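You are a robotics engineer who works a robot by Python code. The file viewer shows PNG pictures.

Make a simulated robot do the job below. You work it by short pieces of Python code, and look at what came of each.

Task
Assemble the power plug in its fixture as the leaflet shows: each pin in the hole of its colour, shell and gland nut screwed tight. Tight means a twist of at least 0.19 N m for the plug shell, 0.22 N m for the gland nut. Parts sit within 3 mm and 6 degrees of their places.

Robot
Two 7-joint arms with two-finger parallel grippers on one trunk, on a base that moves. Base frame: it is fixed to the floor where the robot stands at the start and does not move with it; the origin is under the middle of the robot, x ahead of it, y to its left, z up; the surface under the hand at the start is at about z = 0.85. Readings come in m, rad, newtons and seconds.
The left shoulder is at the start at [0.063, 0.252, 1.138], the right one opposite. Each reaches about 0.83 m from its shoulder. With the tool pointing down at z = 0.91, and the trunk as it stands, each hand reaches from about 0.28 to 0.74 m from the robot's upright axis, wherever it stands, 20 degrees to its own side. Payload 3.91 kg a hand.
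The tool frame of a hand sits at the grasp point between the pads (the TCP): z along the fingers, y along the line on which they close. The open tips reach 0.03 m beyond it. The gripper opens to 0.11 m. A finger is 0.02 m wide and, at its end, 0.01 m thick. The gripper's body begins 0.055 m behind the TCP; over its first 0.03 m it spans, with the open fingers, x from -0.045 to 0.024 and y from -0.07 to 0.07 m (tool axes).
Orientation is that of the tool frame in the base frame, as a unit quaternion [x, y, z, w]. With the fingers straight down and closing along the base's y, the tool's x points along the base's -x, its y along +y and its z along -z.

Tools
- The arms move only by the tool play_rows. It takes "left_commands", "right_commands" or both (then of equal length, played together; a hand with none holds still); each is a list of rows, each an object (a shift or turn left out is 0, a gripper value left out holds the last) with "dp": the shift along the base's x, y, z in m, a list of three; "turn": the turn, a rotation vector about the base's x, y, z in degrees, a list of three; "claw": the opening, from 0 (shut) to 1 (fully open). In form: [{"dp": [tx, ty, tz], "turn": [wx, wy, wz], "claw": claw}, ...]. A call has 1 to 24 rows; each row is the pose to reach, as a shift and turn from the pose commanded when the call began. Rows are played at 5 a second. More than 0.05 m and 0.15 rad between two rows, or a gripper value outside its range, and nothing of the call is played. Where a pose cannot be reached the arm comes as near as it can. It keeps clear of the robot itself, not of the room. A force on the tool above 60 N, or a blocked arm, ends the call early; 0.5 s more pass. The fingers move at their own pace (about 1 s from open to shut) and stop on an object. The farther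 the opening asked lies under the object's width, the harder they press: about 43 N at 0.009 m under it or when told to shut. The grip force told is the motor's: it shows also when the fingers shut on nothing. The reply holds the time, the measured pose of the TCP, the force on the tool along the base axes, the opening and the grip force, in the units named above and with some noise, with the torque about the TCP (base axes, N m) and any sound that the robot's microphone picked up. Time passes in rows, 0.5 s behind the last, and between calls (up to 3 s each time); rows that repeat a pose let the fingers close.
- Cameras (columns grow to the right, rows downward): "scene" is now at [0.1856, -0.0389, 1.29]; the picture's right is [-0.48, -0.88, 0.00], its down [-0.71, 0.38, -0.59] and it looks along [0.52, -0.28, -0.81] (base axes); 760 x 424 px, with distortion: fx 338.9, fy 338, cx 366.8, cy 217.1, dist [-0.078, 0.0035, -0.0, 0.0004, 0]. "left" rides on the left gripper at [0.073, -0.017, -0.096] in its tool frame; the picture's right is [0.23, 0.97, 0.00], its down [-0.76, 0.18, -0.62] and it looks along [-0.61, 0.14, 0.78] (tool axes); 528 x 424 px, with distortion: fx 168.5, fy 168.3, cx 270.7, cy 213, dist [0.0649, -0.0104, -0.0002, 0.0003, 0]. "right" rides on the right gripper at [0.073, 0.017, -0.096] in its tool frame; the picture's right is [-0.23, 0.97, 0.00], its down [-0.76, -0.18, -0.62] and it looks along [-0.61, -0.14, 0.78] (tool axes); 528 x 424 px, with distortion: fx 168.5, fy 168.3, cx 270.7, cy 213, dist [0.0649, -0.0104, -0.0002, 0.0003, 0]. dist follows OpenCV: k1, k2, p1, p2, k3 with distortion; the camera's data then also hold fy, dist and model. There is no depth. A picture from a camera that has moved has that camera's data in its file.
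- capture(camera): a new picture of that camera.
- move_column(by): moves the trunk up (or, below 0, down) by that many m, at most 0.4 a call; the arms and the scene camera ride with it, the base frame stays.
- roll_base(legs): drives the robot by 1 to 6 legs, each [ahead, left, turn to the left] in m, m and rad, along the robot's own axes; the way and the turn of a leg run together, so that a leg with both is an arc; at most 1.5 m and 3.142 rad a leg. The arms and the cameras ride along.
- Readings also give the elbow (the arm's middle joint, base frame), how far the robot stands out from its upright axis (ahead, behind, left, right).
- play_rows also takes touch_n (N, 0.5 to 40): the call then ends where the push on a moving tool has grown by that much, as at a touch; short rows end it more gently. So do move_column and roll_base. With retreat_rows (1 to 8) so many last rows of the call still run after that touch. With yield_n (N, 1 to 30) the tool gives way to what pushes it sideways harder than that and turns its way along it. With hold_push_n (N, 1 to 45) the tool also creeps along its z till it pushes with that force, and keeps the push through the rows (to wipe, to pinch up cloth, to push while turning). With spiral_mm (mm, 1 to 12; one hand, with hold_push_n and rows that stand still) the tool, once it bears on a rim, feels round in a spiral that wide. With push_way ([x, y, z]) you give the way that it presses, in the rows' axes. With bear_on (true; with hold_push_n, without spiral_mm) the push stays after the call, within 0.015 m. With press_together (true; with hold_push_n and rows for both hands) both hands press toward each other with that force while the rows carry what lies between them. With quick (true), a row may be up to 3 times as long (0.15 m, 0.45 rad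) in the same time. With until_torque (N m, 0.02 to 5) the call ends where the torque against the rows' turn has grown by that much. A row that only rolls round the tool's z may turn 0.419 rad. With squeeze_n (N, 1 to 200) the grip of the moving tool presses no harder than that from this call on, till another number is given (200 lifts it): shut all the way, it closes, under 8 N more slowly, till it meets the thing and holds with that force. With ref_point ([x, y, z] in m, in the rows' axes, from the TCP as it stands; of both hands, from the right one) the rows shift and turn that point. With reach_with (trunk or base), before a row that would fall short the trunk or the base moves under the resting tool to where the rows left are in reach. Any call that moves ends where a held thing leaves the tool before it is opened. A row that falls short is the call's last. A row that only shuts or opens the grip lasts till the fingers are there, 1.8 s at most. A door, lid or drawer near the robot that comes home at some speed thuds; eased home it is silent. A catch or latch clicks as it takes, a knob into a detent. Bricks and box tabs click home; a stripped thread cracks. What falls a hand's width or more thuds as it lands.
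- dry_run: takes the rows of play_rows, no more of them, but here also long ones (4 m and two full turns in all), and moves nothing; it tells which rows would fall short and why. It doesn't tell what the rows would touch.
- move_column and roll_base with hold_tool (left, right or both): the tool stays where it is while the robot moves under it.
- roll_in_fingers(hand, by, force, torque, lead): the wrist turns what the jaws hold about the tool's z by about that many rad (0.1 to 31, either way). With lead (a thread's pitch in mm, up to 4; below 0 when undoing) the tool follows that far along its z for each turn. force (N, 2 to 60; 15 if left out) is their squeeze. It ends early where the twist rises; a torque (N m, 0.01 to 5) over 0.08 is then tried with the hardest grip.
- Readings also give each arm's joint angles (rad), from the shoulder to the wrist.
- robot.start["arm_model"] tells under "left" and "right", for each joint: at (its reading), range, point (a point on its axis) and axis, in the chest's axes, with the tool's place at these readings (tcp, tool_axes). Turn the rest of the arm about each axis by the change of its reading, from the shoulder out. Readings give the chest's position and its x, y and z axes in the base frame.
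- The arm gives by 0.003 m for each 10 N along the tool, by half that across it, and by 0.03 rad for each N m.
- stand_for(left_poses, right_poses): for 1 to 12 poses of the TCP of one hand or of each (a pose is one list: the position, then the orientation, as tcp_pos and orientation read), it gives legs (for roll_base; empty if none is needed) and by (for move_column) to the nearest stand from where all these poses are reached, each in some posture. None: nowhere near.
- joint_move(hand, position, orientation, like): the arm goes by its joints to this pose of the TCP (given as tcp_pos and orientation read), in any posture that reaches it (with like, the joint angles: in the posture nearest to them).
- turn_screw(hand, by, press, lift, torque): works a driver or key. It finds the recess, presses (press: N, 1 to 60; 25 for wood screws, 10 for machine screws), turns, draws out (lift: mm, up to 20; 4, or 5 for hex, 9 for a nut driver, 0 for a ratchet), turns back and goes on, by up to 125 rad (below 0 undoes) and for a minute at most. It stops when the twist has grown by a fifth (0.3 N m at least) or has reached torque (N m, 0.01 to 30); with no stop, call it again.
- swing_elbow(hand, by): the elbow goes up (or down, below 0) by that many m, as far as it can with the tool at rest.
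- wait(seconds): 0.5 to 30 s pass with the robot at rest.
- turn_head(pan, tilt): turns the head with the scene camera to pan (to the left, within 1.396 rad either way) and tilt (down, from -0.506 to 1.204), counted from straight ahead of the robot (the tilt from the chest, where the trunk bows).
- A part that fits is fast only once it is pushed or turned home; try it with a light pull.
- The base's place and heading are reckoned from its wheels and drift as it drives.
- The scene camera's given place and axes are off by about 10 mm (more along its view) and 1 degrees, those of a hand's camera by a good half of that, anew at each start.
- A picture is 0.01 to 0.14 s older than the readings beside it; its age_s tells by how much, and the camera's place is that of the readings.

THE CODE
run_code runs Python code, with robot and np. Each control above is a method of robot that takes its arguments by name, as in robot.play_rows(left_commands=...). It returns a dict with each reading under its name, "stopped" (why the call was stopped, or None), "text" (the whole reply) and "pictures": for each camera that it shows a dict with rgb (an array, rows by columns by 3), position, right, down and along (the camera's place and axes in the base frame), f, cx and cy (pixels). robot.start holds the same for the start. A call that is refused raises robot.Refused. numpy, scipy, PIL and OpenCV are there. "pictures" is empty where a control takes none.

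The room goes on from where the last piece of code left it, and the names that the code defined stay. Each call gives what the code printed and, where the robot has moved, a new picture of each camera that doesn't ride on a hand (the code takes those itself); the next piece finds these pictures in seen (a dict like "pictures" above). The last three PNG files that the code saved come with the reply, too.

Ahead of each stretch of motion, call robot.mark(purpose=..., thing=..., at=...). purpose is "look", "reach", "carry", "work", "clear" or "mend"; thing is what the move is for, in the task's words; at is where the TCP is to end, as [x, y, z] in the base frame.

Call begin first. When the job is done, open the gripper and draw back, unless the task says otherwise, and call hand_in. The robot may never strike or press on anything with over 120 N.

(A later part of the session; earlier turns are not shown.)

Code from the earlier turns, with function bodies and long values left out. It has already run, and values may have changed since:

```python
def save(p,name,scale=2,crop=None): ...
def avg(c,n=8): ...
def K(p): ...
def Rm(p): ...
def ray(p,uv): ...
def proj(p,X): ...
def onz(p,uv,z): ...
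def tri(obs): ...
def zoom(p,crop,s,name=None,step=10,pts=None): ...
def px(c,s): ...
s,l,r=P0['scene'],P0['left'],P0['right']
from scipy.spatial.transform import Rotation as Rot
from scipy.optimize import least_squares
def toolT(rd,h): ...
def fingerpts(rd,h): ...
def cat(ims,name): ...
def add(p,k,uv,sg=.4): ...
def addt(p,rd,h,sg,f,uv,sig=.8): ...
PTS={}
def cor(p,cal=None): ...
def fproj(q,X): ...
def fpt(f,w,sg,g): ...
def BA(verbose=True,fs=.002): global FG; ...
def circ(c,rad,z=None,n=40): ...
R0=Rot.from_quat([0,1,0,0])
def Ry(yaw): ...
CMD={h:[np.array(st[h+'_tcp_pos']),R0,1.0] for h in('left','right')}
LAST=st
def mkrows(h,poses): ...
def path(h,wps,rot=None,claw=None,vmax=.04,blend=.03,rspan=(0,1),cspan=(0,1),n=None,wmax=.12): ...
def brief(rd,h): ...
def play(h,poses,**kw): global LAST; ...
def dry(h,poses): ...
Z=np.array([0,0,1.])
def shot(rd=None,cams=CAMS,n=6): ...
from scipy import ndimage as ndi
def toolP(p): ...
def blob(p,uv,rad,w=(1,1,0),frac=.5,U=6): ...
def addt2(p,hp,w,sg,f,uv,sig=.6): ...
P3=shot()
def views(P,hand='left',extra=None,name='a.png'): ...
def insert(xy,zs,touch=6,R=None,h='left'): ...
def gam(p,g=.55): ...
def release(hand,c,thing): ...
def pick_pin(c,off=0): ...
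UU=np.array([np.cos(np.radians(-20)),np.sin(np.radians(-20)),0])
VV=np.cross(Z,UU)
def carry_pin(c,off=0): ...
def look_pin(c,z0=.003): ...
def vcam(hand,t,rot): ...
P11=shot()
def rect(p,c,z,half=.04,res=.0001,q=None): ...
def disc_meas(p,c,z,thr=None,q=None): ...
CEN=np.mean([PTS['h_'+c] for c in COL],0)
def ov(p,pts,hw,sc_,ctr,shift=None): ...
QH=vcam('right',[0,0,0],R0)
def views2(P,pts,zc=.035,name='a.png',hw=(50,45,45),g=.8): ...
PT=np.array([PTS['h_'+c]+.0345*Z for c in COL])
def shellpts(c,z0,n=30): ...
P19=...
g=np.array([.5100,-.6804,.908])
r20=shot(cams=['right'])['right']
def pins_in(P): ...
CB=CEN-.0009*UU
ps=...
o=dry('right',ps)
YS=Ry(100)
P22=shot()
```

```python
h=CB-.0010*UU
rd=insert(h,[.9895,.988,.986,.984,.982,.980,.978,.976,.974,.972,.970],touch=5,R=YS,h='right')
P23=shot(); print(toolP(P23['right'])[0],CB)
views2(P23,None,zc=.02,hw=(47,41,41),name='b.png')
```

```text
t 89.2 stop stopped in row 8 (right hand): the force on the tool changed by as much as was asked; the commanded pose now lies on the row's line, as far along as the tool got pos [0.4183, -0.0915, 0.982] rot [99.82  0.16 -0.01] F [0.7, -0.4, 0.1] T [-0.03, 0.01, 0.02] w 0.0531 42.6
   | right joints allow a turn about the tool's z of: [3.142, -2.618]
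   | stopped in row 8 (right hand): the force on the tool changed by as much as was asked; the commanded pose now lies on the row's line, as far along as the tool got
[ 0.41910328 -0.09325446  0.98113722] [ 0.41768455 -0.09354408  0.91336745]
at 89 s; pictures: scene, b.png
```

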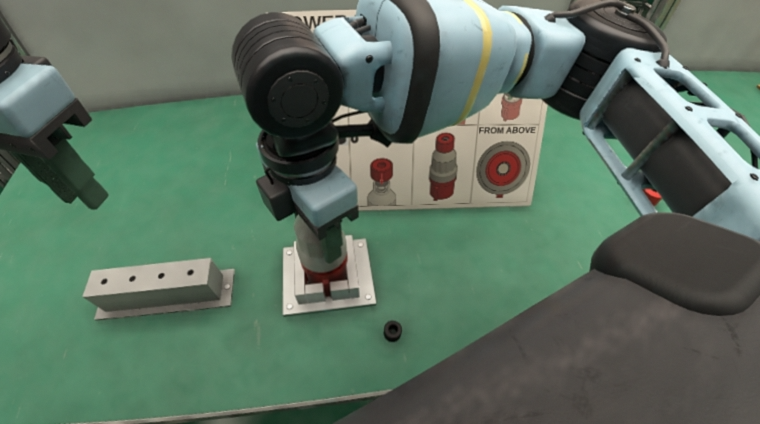

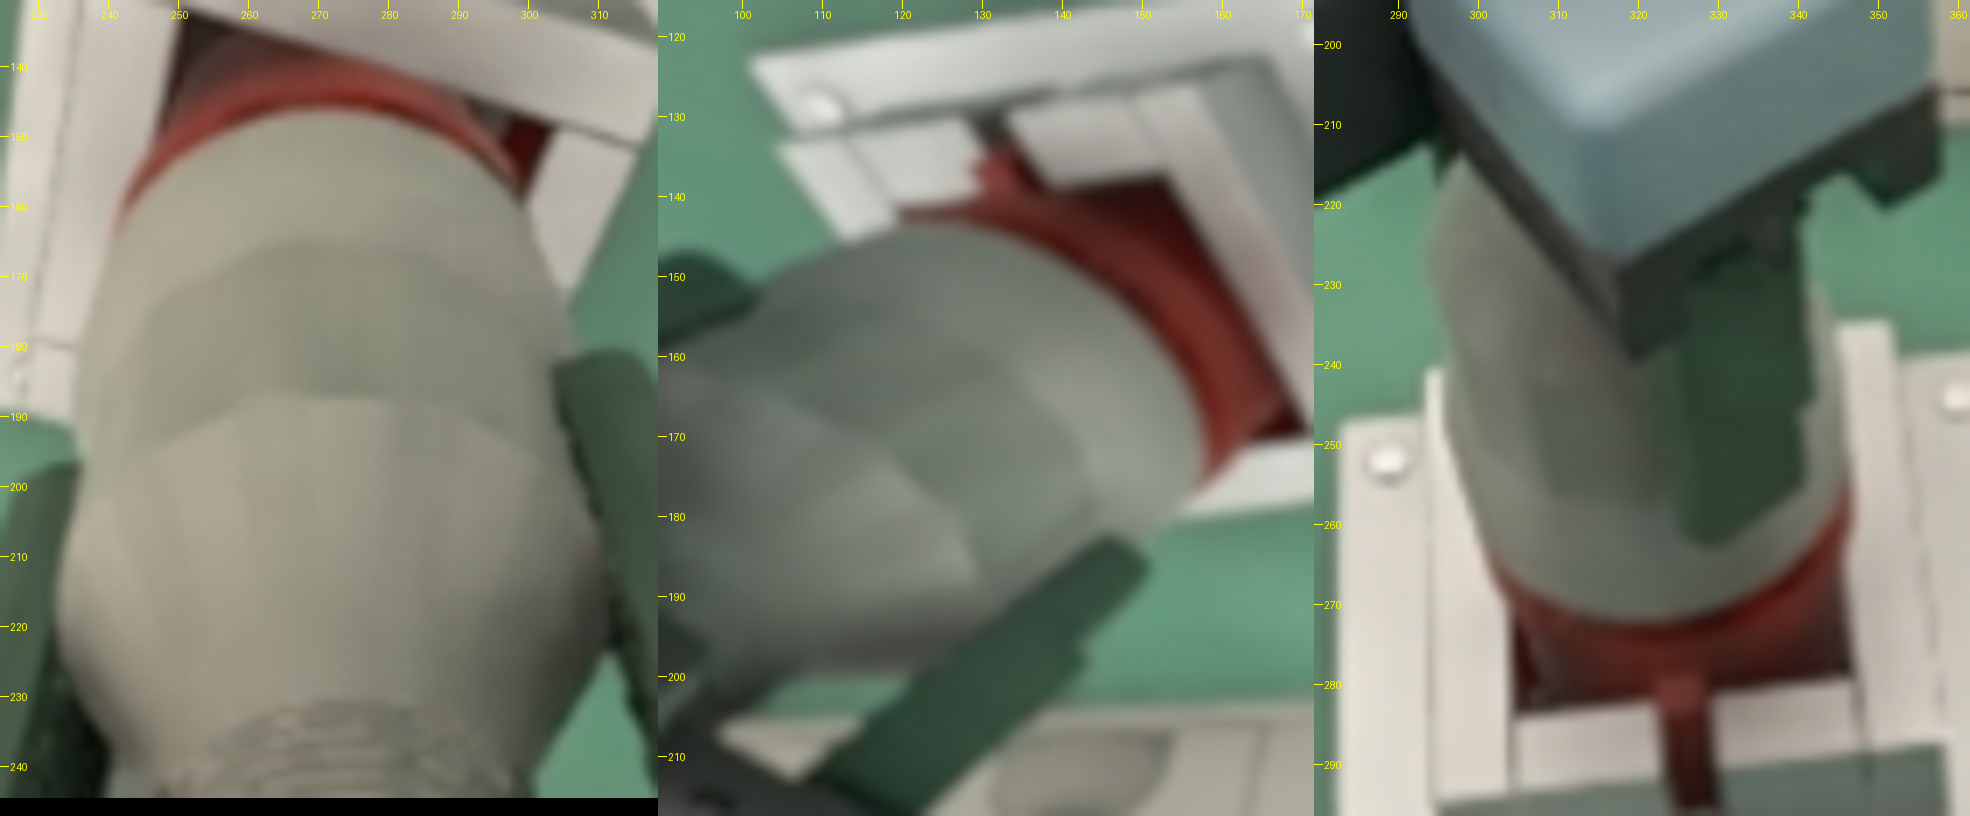

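```python
def yaw_of(rd,hand='right'): return (Rot.from_quat(rd[hand+'_orientation'])*R0.inv()).as_euler('zyx',degrees=True)[0]
def twist(deg,step=15,dz=0,dxy=(0,0),hand='right',**kw):
    global LAST
    n=min(24,int(np.ceil(abs(deg)/step))+1); w=np.ones(n); w[0]=w[-1]=.5; u=np.cumsum(w)/w.sum()
    rows=[{'dp':[dxy[0]*k,dxy[1]*k,dz*k],'turn':[0,0,float(deg*k)]} for k in u]
    rd=robot.play_rows(**{hand+'_commands':rows},**kw); LAST=rd; brief(rd,hand)
    p,rr,c=CMD[hand]; p=p+np.r_[dxy,dz]; rr=Rot.from_euler('z',deg,degrees=True)*rr
    if rd['stopped']: rr=Ry(yaw_of(rd,hand))
    if rd['stopped'] or 'hold_push_n' in kw: p[2]=rd[hand+'_tcp_pos'][2]
    CMD[hand]=[p,rr,c]; return rd
CMD['right']=[np.r_[h[:2],.9812],YS,0.0]
robot.mark(purpose='work',thing='plug shell',at=[CB[0],CB[1],.975])
rd=twist(-168,step=12,dxy=(.0006,-.0002),hold_push_n=6,until_torque=.15)
P24=shot(); print(toolP(P24['right'])[0],CB)
views2(P24,None,zc=.02,hw=(47,41,41),name='b.png')
```

```text
t 92.6 stop None pos [0.4192, -0.0943, 0.9806] rot [-67.98  -0.06  -0.32] F [-0.5, -3.5, 4.1] T [-0.25, -0.02, 0.05] w 0.0531 43.0
   | right joints allow a turn about the tool's z of: [0.175, -5.585]
[ 0.41634396 -0.09361567  0.98100557] [ 0.41768455 -0.09354408  0.91336745]
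at 93 s; pictures: scene, b.png
```

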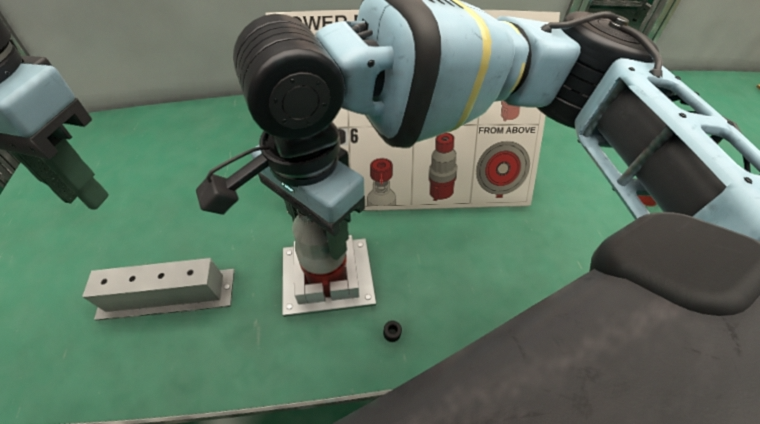

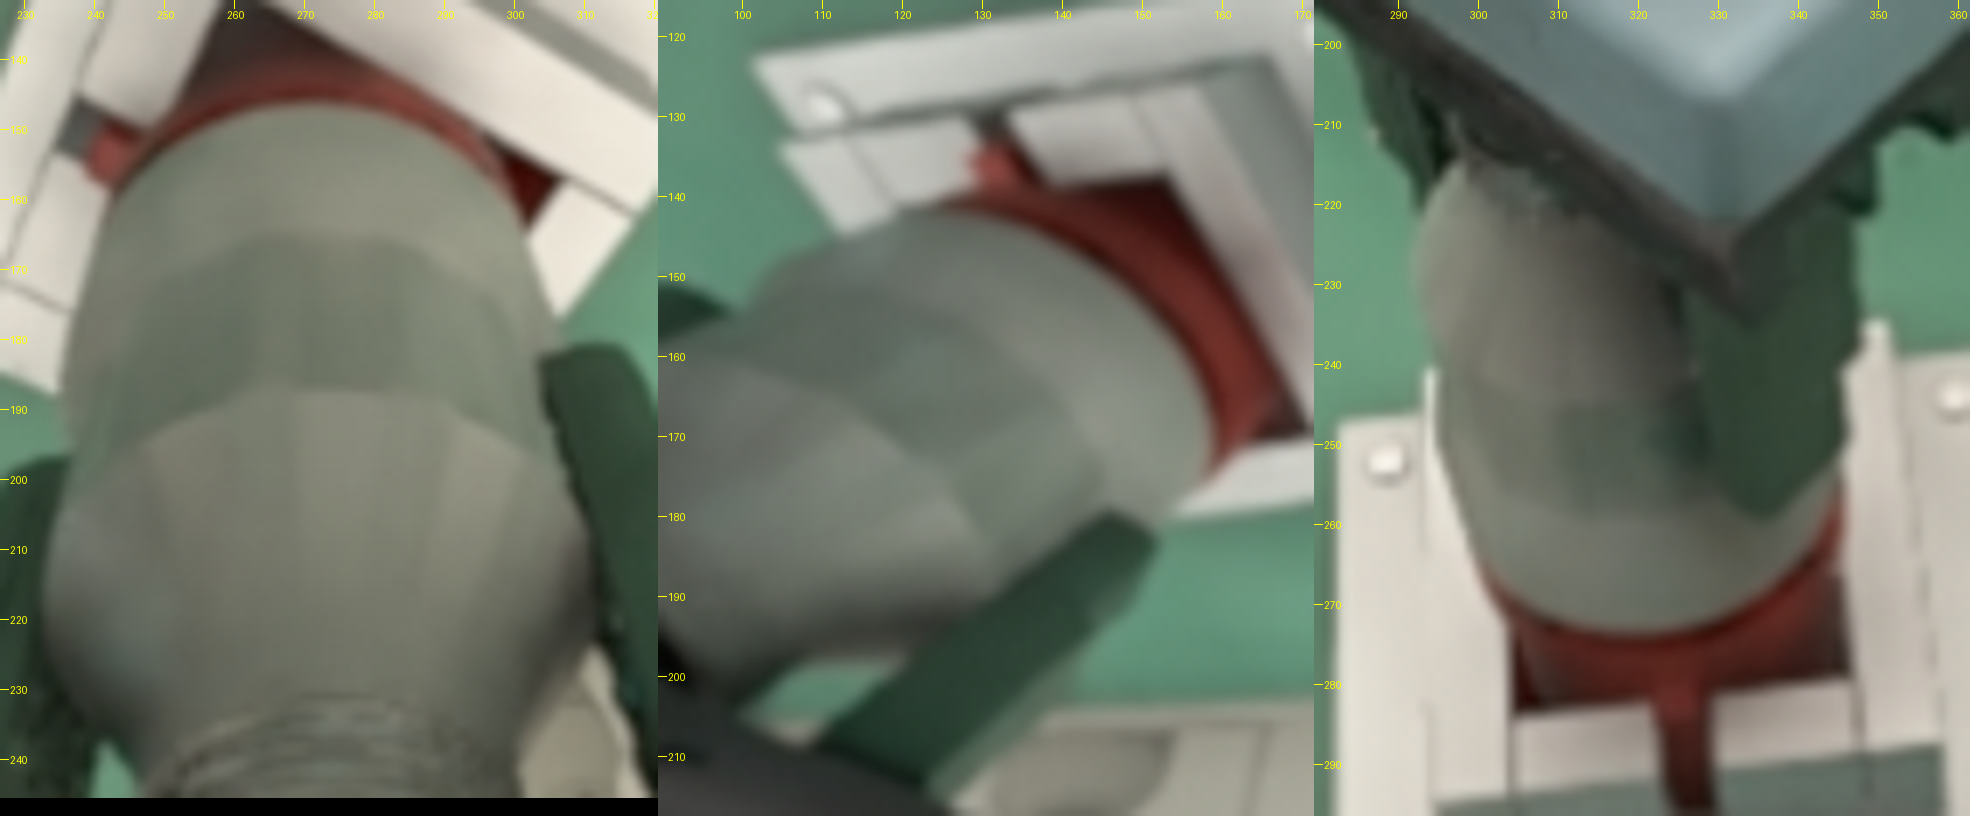

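```python
def rewind(deg,op,dxy=(0,0),dz=0,hand='right',**kw):
    global LAST
    n=int(np.ceil(abs(deg)/23))+1; w=np.ones(n); w[0]=w[-1]=.5; u=np.cumsum(w)/w.sum()
    rows=[{'claw':op}]+[{'dp':[dxy[0]*k,dxy[1]*k,dz*k],'turn':[0,0,float(deg*k)]} for k in u]
    rows.append(rows[-1]|{'claw':0.0})
    rd=robot.play_rows(**{hand+'_commands':rows},**kw); LAST=rd; brief(rd,hand)
    p,rr,c=CMD[hand]; CMD[hand]=[p+np.r_[dxy,dz],Rot.from_euler('z',deg,degrees=True)*rr,0.0]; return rd
rd=rewind(300,.61,dxy=(0.0002,-.0007),dz=.001)
P25=shot(); views2(P25,None,zc=.02,hw=(47,41,41),name='a.png')
```

```text
t 97.8 stop None pos [0.419, -0.0943, 0.9776] rot [-128.05    0.     -0.26] F [-1.0, -0.1, -0.3] T [0.0, -0.04, 0.02] w 0.0532 43.0
   | right joints allow a turn about the tool's z of: [5.585, -0.349]
at 98 s; pictures: scene, a.png
```

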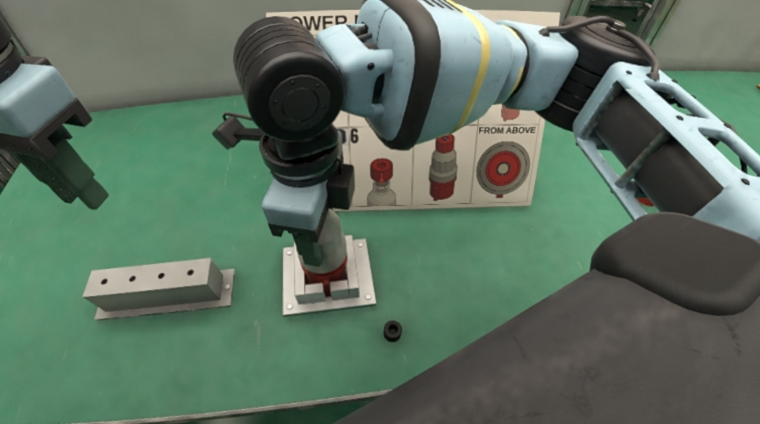

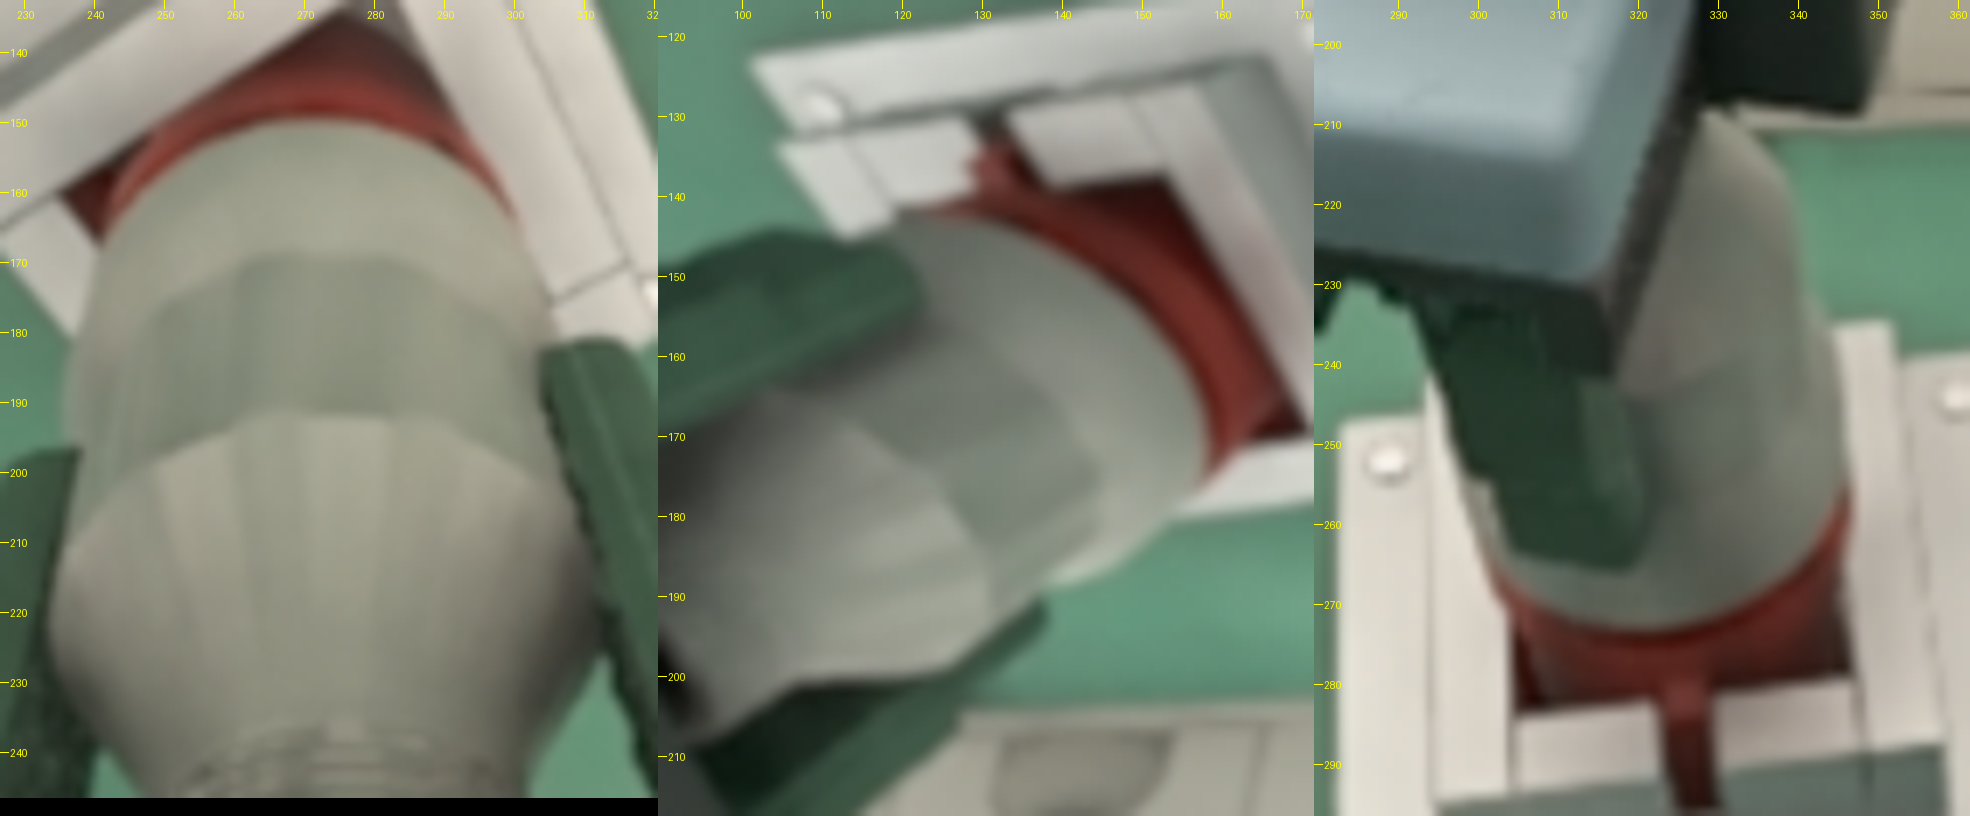

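```python
rd=twist(-300,step=13,hold_push_n=4,until_torque=.14,squeeze_n=8)
P26=shot(); views2(P26,None,zc=.02,hw=(47,41,41),name='a.png'); print(toolP(P26['right'])[0],toolP(P25['right'])[0])
```

```text
t 103.0 stop None pos [0.4179, -0.0937, 0.9764] rot [-68.14  -0.16   0.03] F [0.3, 0.4, 4.1] T [0.01, 0.0, 0.07] w 0.0539 10.7
   | right joints allow a turn about the tool's z of: [0.349, -5.585]
[ 0.41685809 -0.09344615  0.97568779] [ 0.4181352  -0.0915976   0.97989473]
at 103 s; pictures: scene, a.png
```

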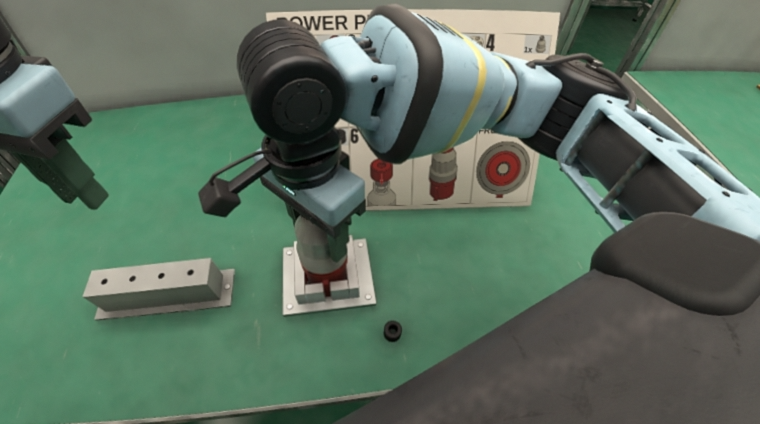

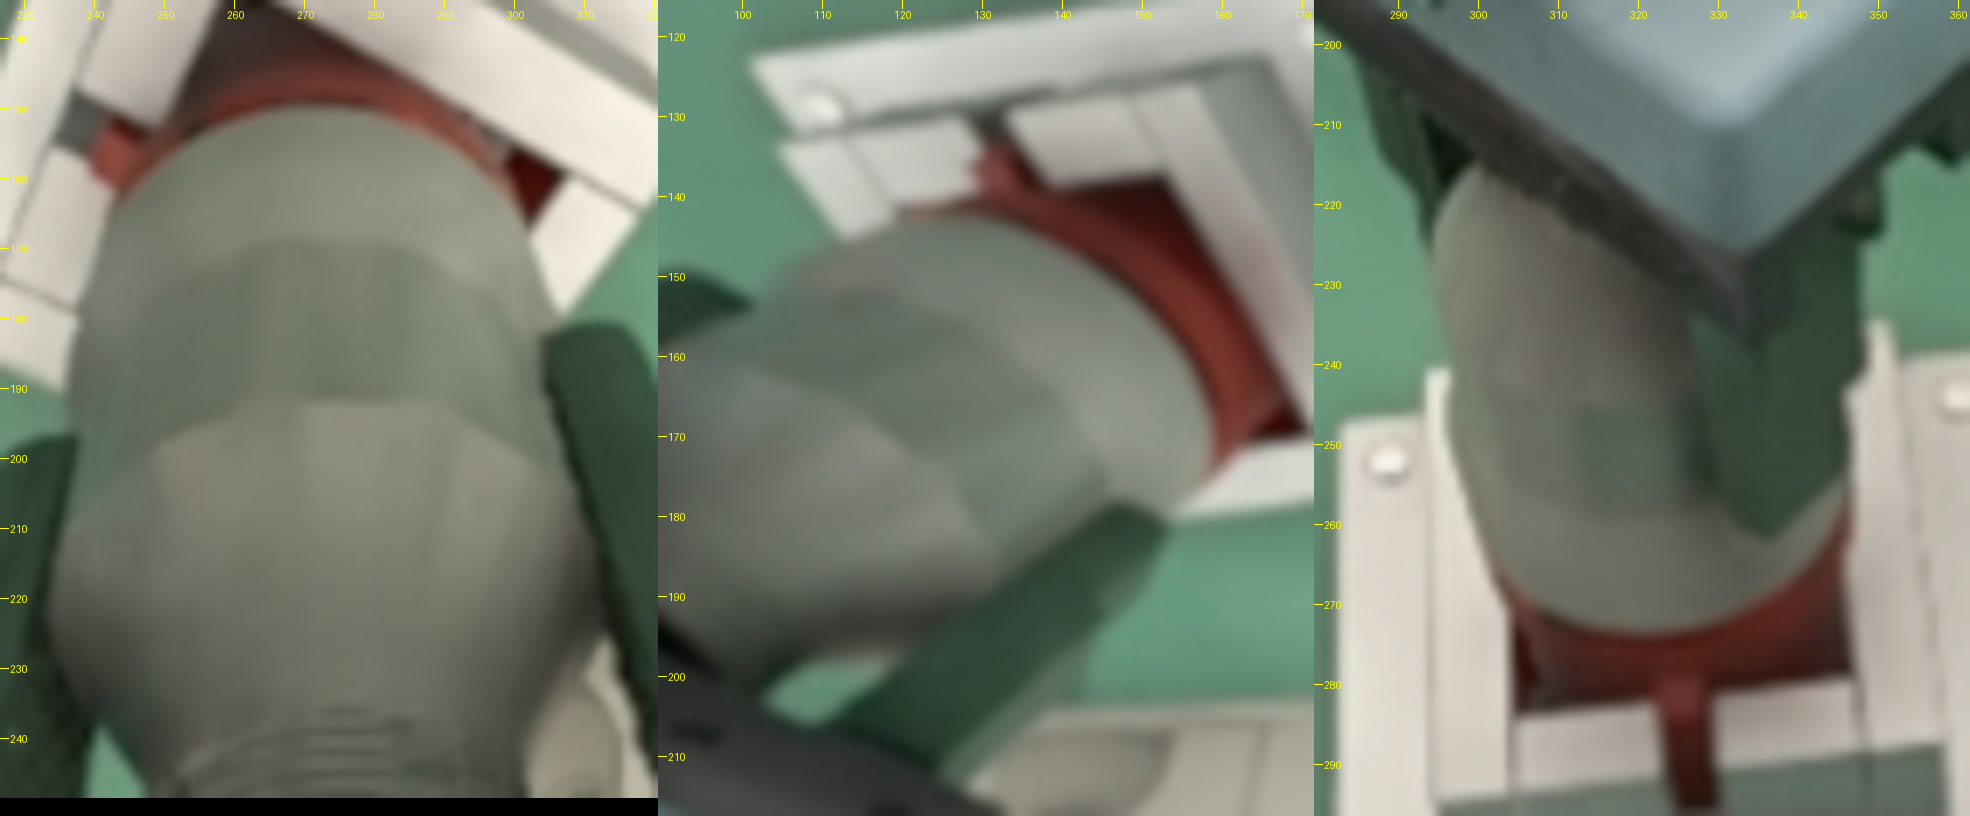

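```python
for i in range(2):
    rd=rewind(300,.61,dz=.005 if i==0 else .002)
    rd=twist(-300,step=13,hold_push_n=4,until_torque=.14)
    if rd['stopped']: break
P27=shot(); views2(P27,None,zc=.02,hw=(47,41,41),name='a.png'); print(toolP(P27['right'])[0])
```

```text
t 107.9 stop None pos [0.4183, -0.093, 0.9801] rot [-128.05    0.11   -0.31] F [1.1, 0.6, -0.1] T [-0.02, -0.01, 0.04] w 0.054 8.9
   | right joints allow a turn about the tool's z of: [5.585, -0.349]
t 113.1 stop None pos [0.4183, -0.0942, 0.9771] rot [-68.24   0.06  -0.09] F [0.7, 0.0, 5.7] T [-0.01, 0.07, 0.03] w 0.0539 8.7
   | right joints allow a turn about the tool's z of: [0.349, -5.585]
t 118.7 stop None pos [0.4182, -0.0935, 0.9794] rot [-128.3     0.26    0.  ] F [0.3, 0.4, -0.4] T [-0.03, 0.01, 0.06] w 0.0539 8.1
   | right joints allow a turn about the tool's z of: [5.585, -0.349]
t 124.2 stop stopped in row 24 (right hand): the torque grew by the amount asked; the commanded pose is now the measured one pos [0.4181, -0.0929, 0.9764] rot [-64.42   0.06  -0.1 ] F [1.4, 1.2, -0.3] T [0.07, -0.03, -0.05] w 0.0539 7.8
   | right joints allow a turn about the tool's z of: [0.349, -5.585]
   | stopped in row 24 (right hand): the torque grew by the amount asked; the commanded pose is now the measured one
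[ 0.41688023 -0.09297778  0.97457653]
at 124 s; pictures: scene, a.png
```

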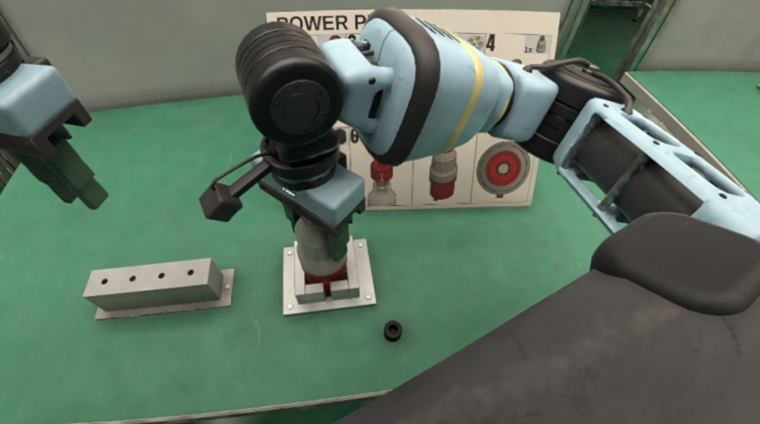

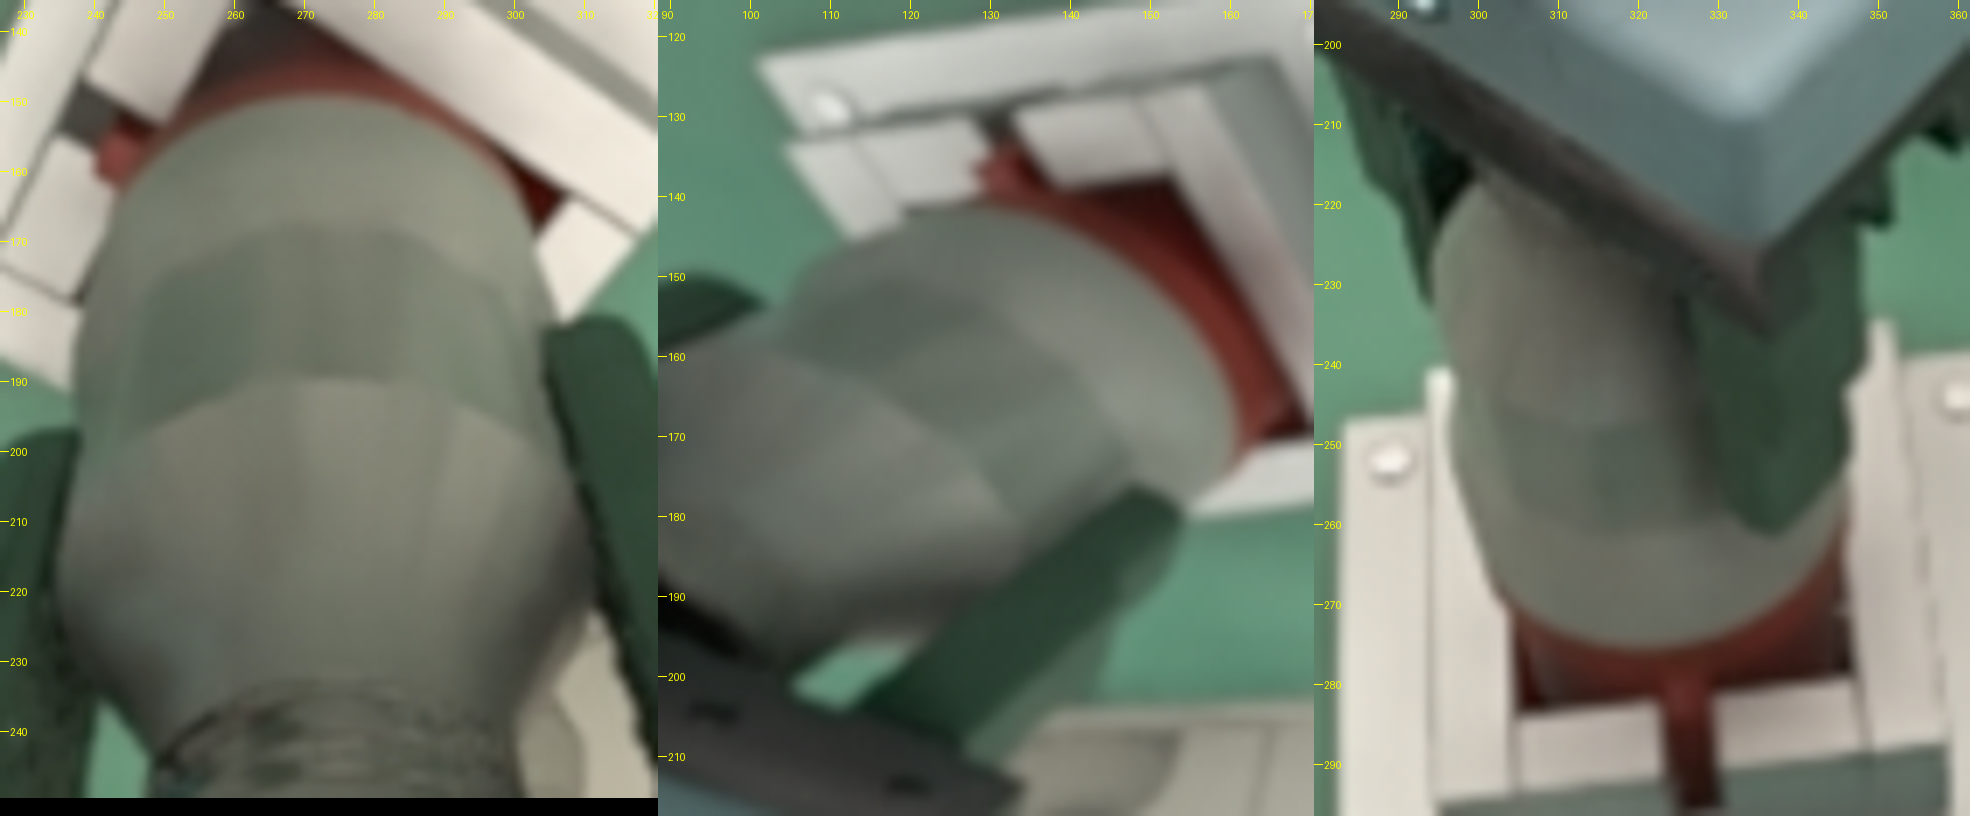

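```python
rd=twist(-2.5,step=.5,until_torque=.33,squeeze_n=14)
```

```text
t 125.5 stop None pos [0.4183, -0.0932, 0.9763] rot [-66.59   0.22  -0.13] F [0.7, -0.1, 0.0] T [0.0, -0.01, 0.02] w 0.0537 12.6
   | right joints allow a turn about the tool's z of: [0.349, -5.585]
at 126 s; pictures: scene
```

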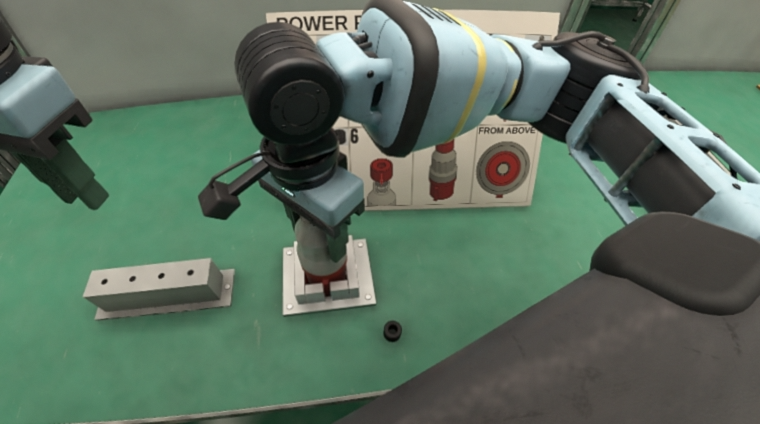

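```python
rd=twist(-4,step=.5,until_torque=.31)
if not rd['stopped'] and rd['right_wrist_torque'][2]<.27:
    rd=twist(-5,step=.5,until_torque=max(.08,.33-rd['right_wrist_torque'][2]))
print(rd['right_joint angles'])
```

```text
t 128.4 stop None pos [0.4175, -0.094, 0.9759] rot [-70.46   0.23  -0.12] F [-0.6, -1.4, 0.6] T [-0.06, 0.04, 0.27] w 0.0537 12.3
   | right joints allow a turn about the tool's z of: [0.175, -5.585]
[1.901, 0.517, -1.347, 2.025, 1.541, -1.766, 2.719]
at 128 s; pictures: scene
```

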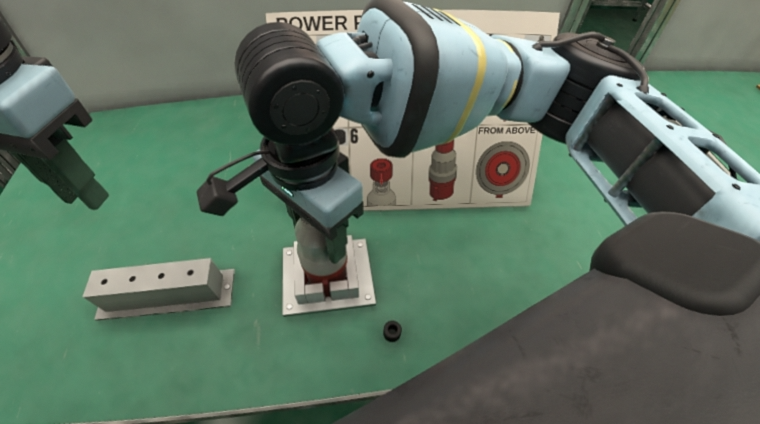

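```python
rd=twist(-1.5,step=.75)
P28=shot()
SE=PTS['seal']; print(SE)
pts=np.vstack([circ(SE,.012,SE[2]),circ(SE,.0065,SE[2],20),circ(SE,.012,.849)])
cat([ov(P28['scene'],pts,20,14,SE),ov(r,pts,20,14,SE),ov(P3['left'],pts,28,10,SE)],'a.png')
p=CMD['right'][0]
for y in (-20,0,20):
    dry('right',[(p+.09*Z,CMD['right'][1],None),(np.r_[SE[:2],1.06],Ry(y),None),(np.r_[SE[:2],.98],Ry(y),None),(np.r_[SE[:2],.93],Ry(y),None),(np.r_[SE[:2],.885],Ry(y),None)])
```

```text
t 129.2 stop None pos [0.4175, -0.0941, 0.9759] rot [-71.61   0.16  -0.03] F [0.0, 0.5, 0.0] T [-0.02, -0.02, 0.29] w 0.0537 12.8
   | right joints allow a turn about the tool's z of: [0.175, -5.76]
[ 0.29896709 -0.13577097  0.86631762]
every row is in reach
every row is in reach
every row is in reach
at 129 s; pictures: scene, a.png
```

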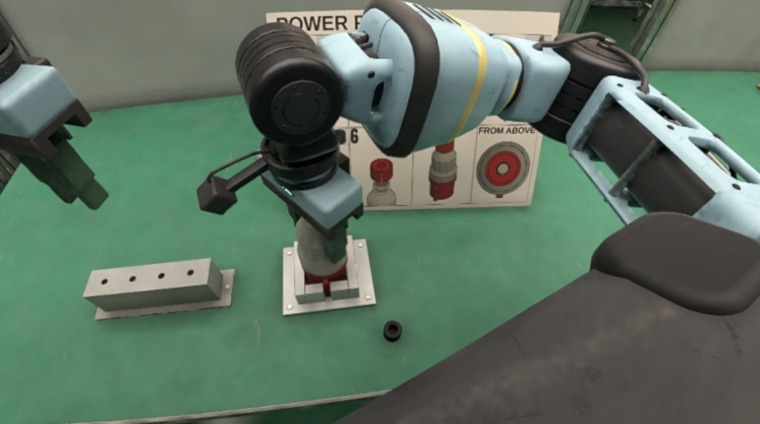

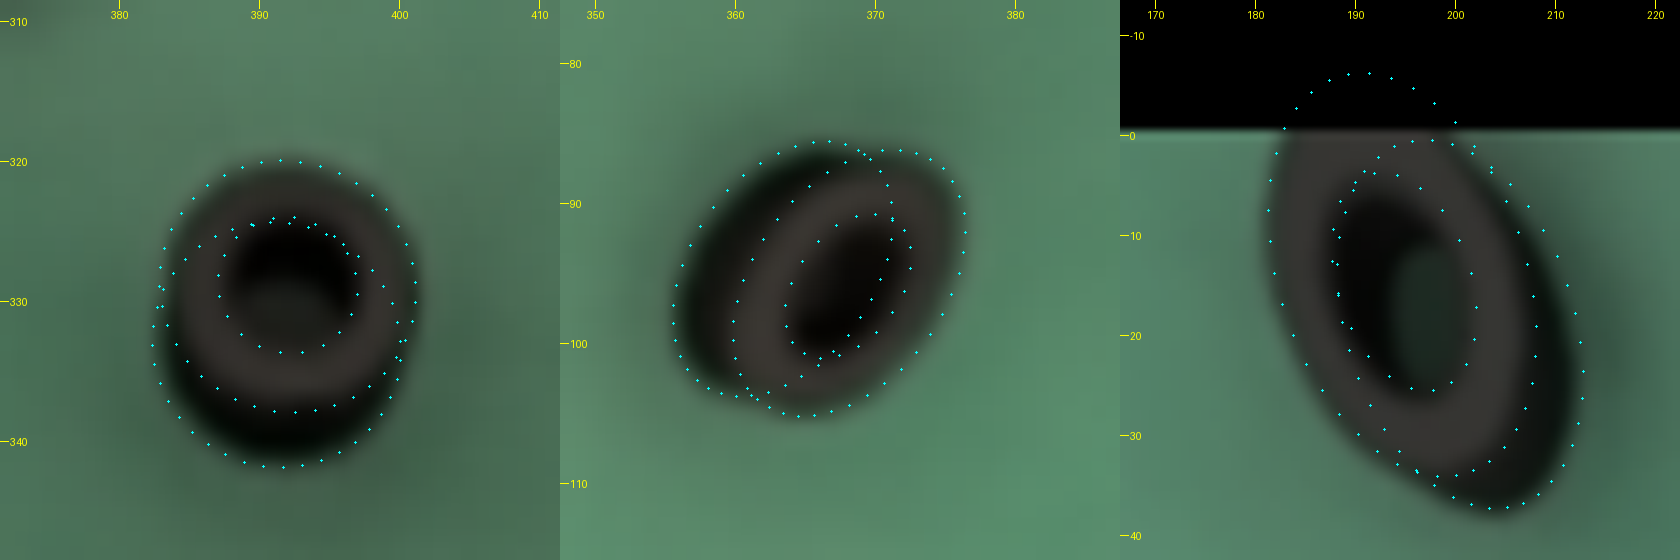

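```python
CMD['right']=[np.array([.4179,-.0933,.9760]),Ry(-72.2),0.0]
release('right',.62,'plug shell')
p=CMD['right'][0]; g=np.r_[SE[:2],.891]; YE=Ry(-20)
ps=path('right',[[p[0],p[1],1.07],[SE[0]+.015,SE[1]+.005,1.06],[SE[0],SE[1],.95],g],YE,.42,blend=[.025,.06,.04],vmax=.035,rspan=(.2,.7),cspan=(.35,.8))
o=dry('right',ps)
if o['text'].startswith('every'):
    robot.mark(purpose='reach',thing='cable seal',at=g.tolist())
    rd=play('right',ps); P29=shot(); print(toolP(P29['right'])[0],g)
    pts=np.vstack([circ([0,0],.012,-.0245),circ([0,0],.0065,-.0245,20),circ([0,0],.012,-.042)])
    SP=[(.033,0),(.0285,.056),(.0162,.098),(.0128,.098)]
    cat([zoom(gam(P29['right'],.7),(230,160,320,240),7,pts=fproj(QH,pts)),ov(P29['left'],shellpts(CEN,.915),40,7,CEN+.09*Z),ov(P29['scene'],shellpts(CEN,.915),40,7,CEN+.07*Z)],'a.png')
```

```text
t 129.8 stop None pos [0.4175, -0.0941, 0.9759] rot [-72.18   0.16  -0.03] F [0.0, -0.2, 0.0] T [0.0, 0.02, -0.01] w 0.0685 0.1
   | left_mean force: [0.01, 0.38, -0.28]
   | right_mean force: [0.21, -0.17, 0.21]
   | right joints allow a turn about the tool's z of: [0.175, -5.76]
every row is in reach
t 134.3 stop None pos [0.3003, -0.136, 0.8901] rot [-19.92   0.15  -0.21] F [0.1, 0.2, -0.6] T [0.0, -0.01, 0.04] w 0.0464 0.1
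   | right joints allow a turn about the tool's z of: [0.873, -5.236]
[ 0.29761818 -0.13700276  0.88999759] [ 0.29896709 -0.13577097  0.891     ]
at 134 s; pictures: scene, a.png
```

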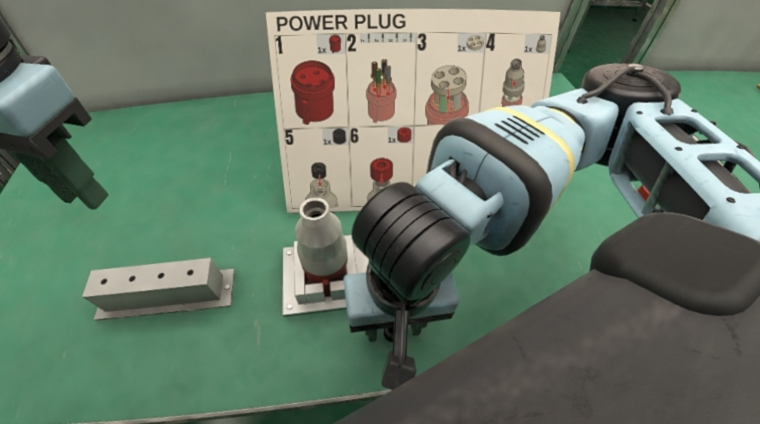

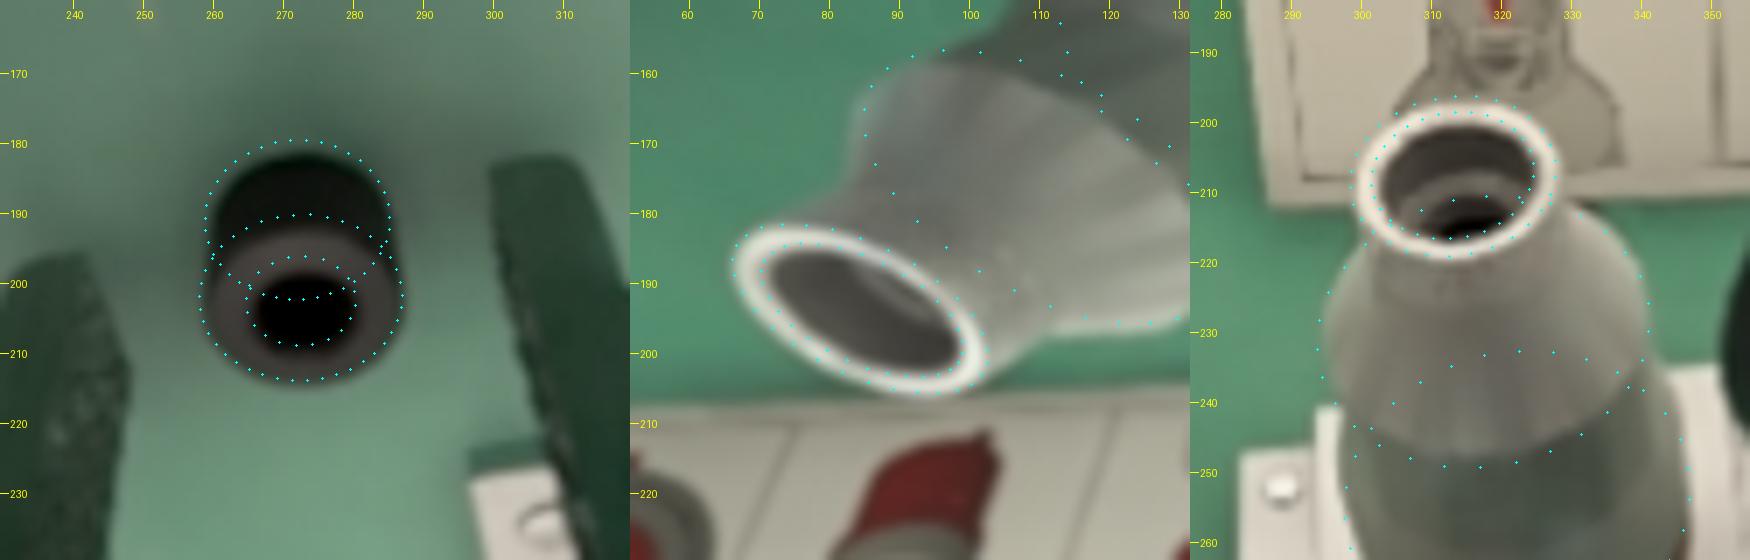

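```python
def ringfit(p,c,z,r0,dr=.003,q=None,w=(0,1,0),sign=1,shift=0,arc=None):
    q=q or cor(p); img=p['rgb'].astype(np.float32)@np.array(w,np.float32); c=np.array(c[:2],float)
    for it in range(2):
        a=np.linspace(0,2*np.pi,72,endpoint=False) if arc is None else np.radians(arc); rr=r0+np.linspace(-dr,dr,61)
        X=np.stack([c[0]+np.outer(np.cos(a),rr),c[1]+np.outer(np.sin(a),rr),np.full((len(a),61),z)],-1)
        uv=fproj(q,X)+shift; v=ndi.map_coordinates(img,[uv[...,1],uv[...,0]],order=3)
        k=np.argmax(sign*np.gradient(v,axis=1),1); E_=X[np.arange(len(a)),k,:2]
        so=least_squares(lambda x:np.linalg.norm(E_-x[:2],axis=1)-x[2],np.r_[c,r0],loss='cauchy',f_scale=.0003); c=so.x[:2]; r0=so.x[2]
    return so.x
def fixshift(p):
    q=cor(p); ks=['s_nl'] if p['cam']=='left' else ['s_nl','s_fl']
    return np.mean([blob(p,fproj(q,PTS[k]),3,(0,0,1))[0]-fproj(q,PTS[k]) for k in ks],0)
for z in (1.011,1.0125,1.014):
    print(z,[ringfit(P29[c],CEN,z,.0125,shift=fixshift(P29[c])).round(4) for c in('left','scene')])
rd=play('right',[(g,YE,0.0)],squeeze_n=18)
r30=shot(cams=['right'])['right']
print(ringfit(r30,[.001,0],-.024,.0065,.002,q=QH))
if .019<rd['right_gripper_width']<.026:
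    tg=np.r_[(CEN-.0017*UU)[:2],1.061]
    ps=path('right',[[g[0],g[1],1.0],[g[0]+.03,g[1]+.01,1.085],[tg[0],tg[1],1.08],tg],blend=[.04,.04,.018],vmax=.033)
    o=dry('right',ps)
    if o['text'].startswith('every'):
        robot.mark(purpose='carry',thing='cable seal',at=[tg[0],tg[1],1.044])
        rd=play('right',ps); P31=shot(); print(toolP(P31['right'])[0],tg)
        views2(P31,np.vstack([circ(CEN,.0125,1.0125),circ(CEN,.0118,1.037)]),zc=.11,hw=(36,47,36),g=.65)
```

```text
1.011 [array([ 0.4182, -0.0952,  0.0121]), array([ 0.4181, -0.0942,  0.0122])]
1.0125 [array([ 0.4183, -0.0931,  0.012 ]), array([ 0.4169, -0.0939,  0.0122])]
1.014 [array([ 0.4184, -0.0911,  0.0119]), array([ 0.4157, -0.0936,  0.0121])]
t 135.9 stop None pos [0.3004, -0.1359, 0.8901] rot [-19.92   0.15  -0.21] F [0.2, 0.3, 0.4] T [-0.03, -0.01, 0.0] w 0.023 15.4
   | left_mean force: [0.03, -0.18, 0.04]
   | right_mean force: [0.15, -0.09, -0.18]
   | right joints allow a turn about the tool's z of: [0.873, -5.236]
[ 0.00178541 -0.00035849  0.00634891]
every row is in reach
t 138.9 stop None pos [0.4168, -0.0926, 1.0597] rot [-19.92   0.15  -0.21] F [-0.1, 0.5, 1.5] T [0.01, -0.03, 0.0] w 0.023 15.4
   | right joints allow a turn about the tool's z of: [1.222, -4.887]
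[ 0.41455891 -0.09364523  1.05899847] [ 0.4169328  -0.09327046  1.061     ]
at 139 s; pictures: scene, a.png
```

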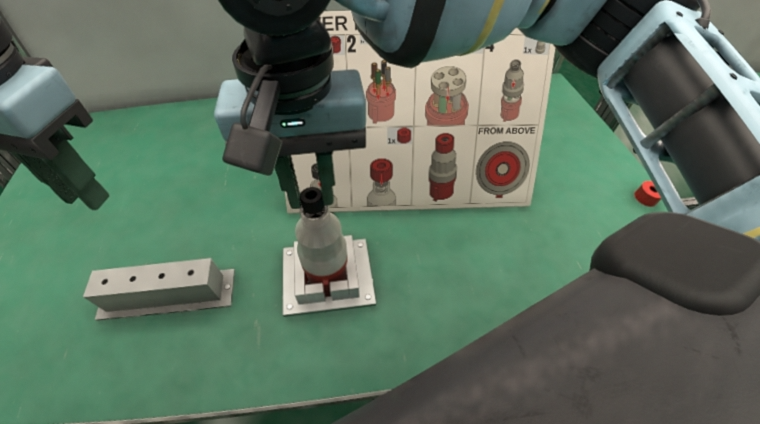

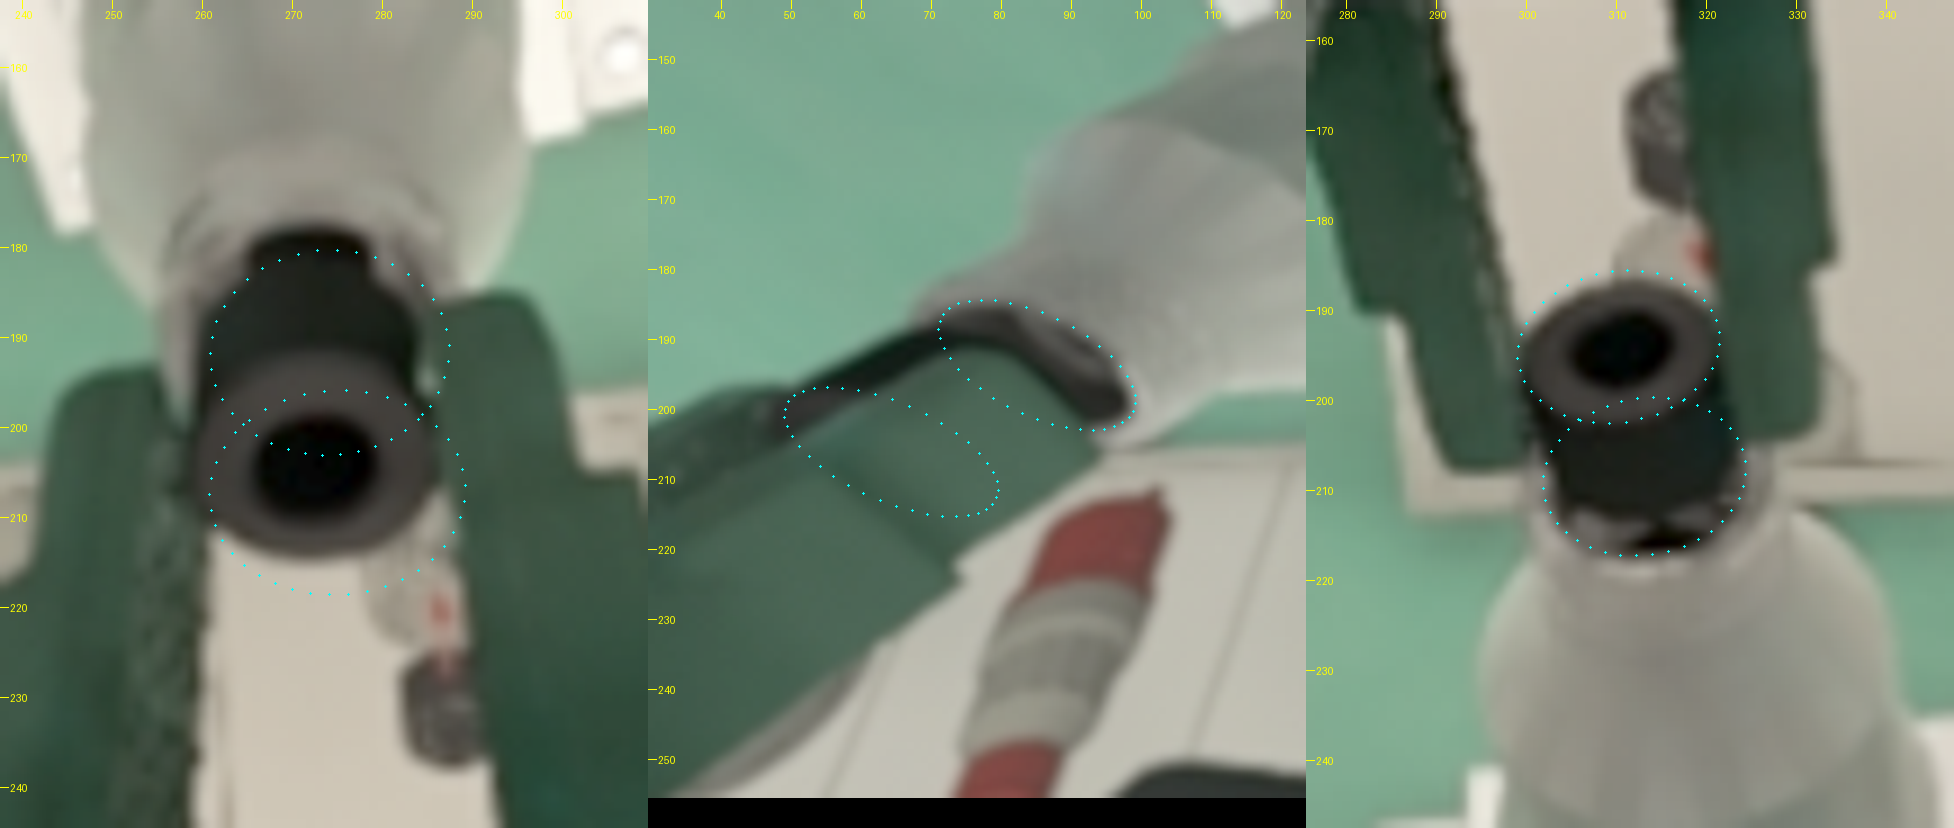

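```python
NC=np.array([.4180,-.0940,1.0117])
pp=fproj(QH,circ([.0018,-.0004],.01215,-.048,200)); print('near edge predicted',pp[np.argmin(pp[:,1])],'seen (271.8,177.3)')
h=NC-.0016*UU+.0003*VV; print(h,CMD['right'][0])
rd=insert(h,[1.059,1.057,1.055,1.053,1.051,1.049,1.047,1.045,1.043,1.041,1.039,1.037],touch=5,R=YE,h='right')
P32=shot(); views2(P32,None,zc=.105,hw=(36,47,36),g=.65)
```

```text
near edge predicted [272.23712359 178.08188811] seen (271.8,177.3)
[ 0.4165991  -0.09317086  1.0117    ] [ 0.4169328  -0.09327046  1.061     ]
t 140.8 stop stopped in row 7 (right hand): the force on the tool changed by as much as was asked; the commanded pose now lies on the row's line, as far along as the tool got pos [0.4159, -0.0935, 1.0501] rot [-20.04   0.15  -0.21] F [0.0, 0.0, 0.6] T [0.02, 0.01, 0.03] w 0.023 15.1
   | right joints allow a turn about the tool's z of: [1.222, -4.887]
   | stopped in row 7 (right hand): the force on the tool changed by as much as was asked; the commanded pose now lies on the row's line, as far along as the tool got
at 141 s; pictures: scene, a.png
```

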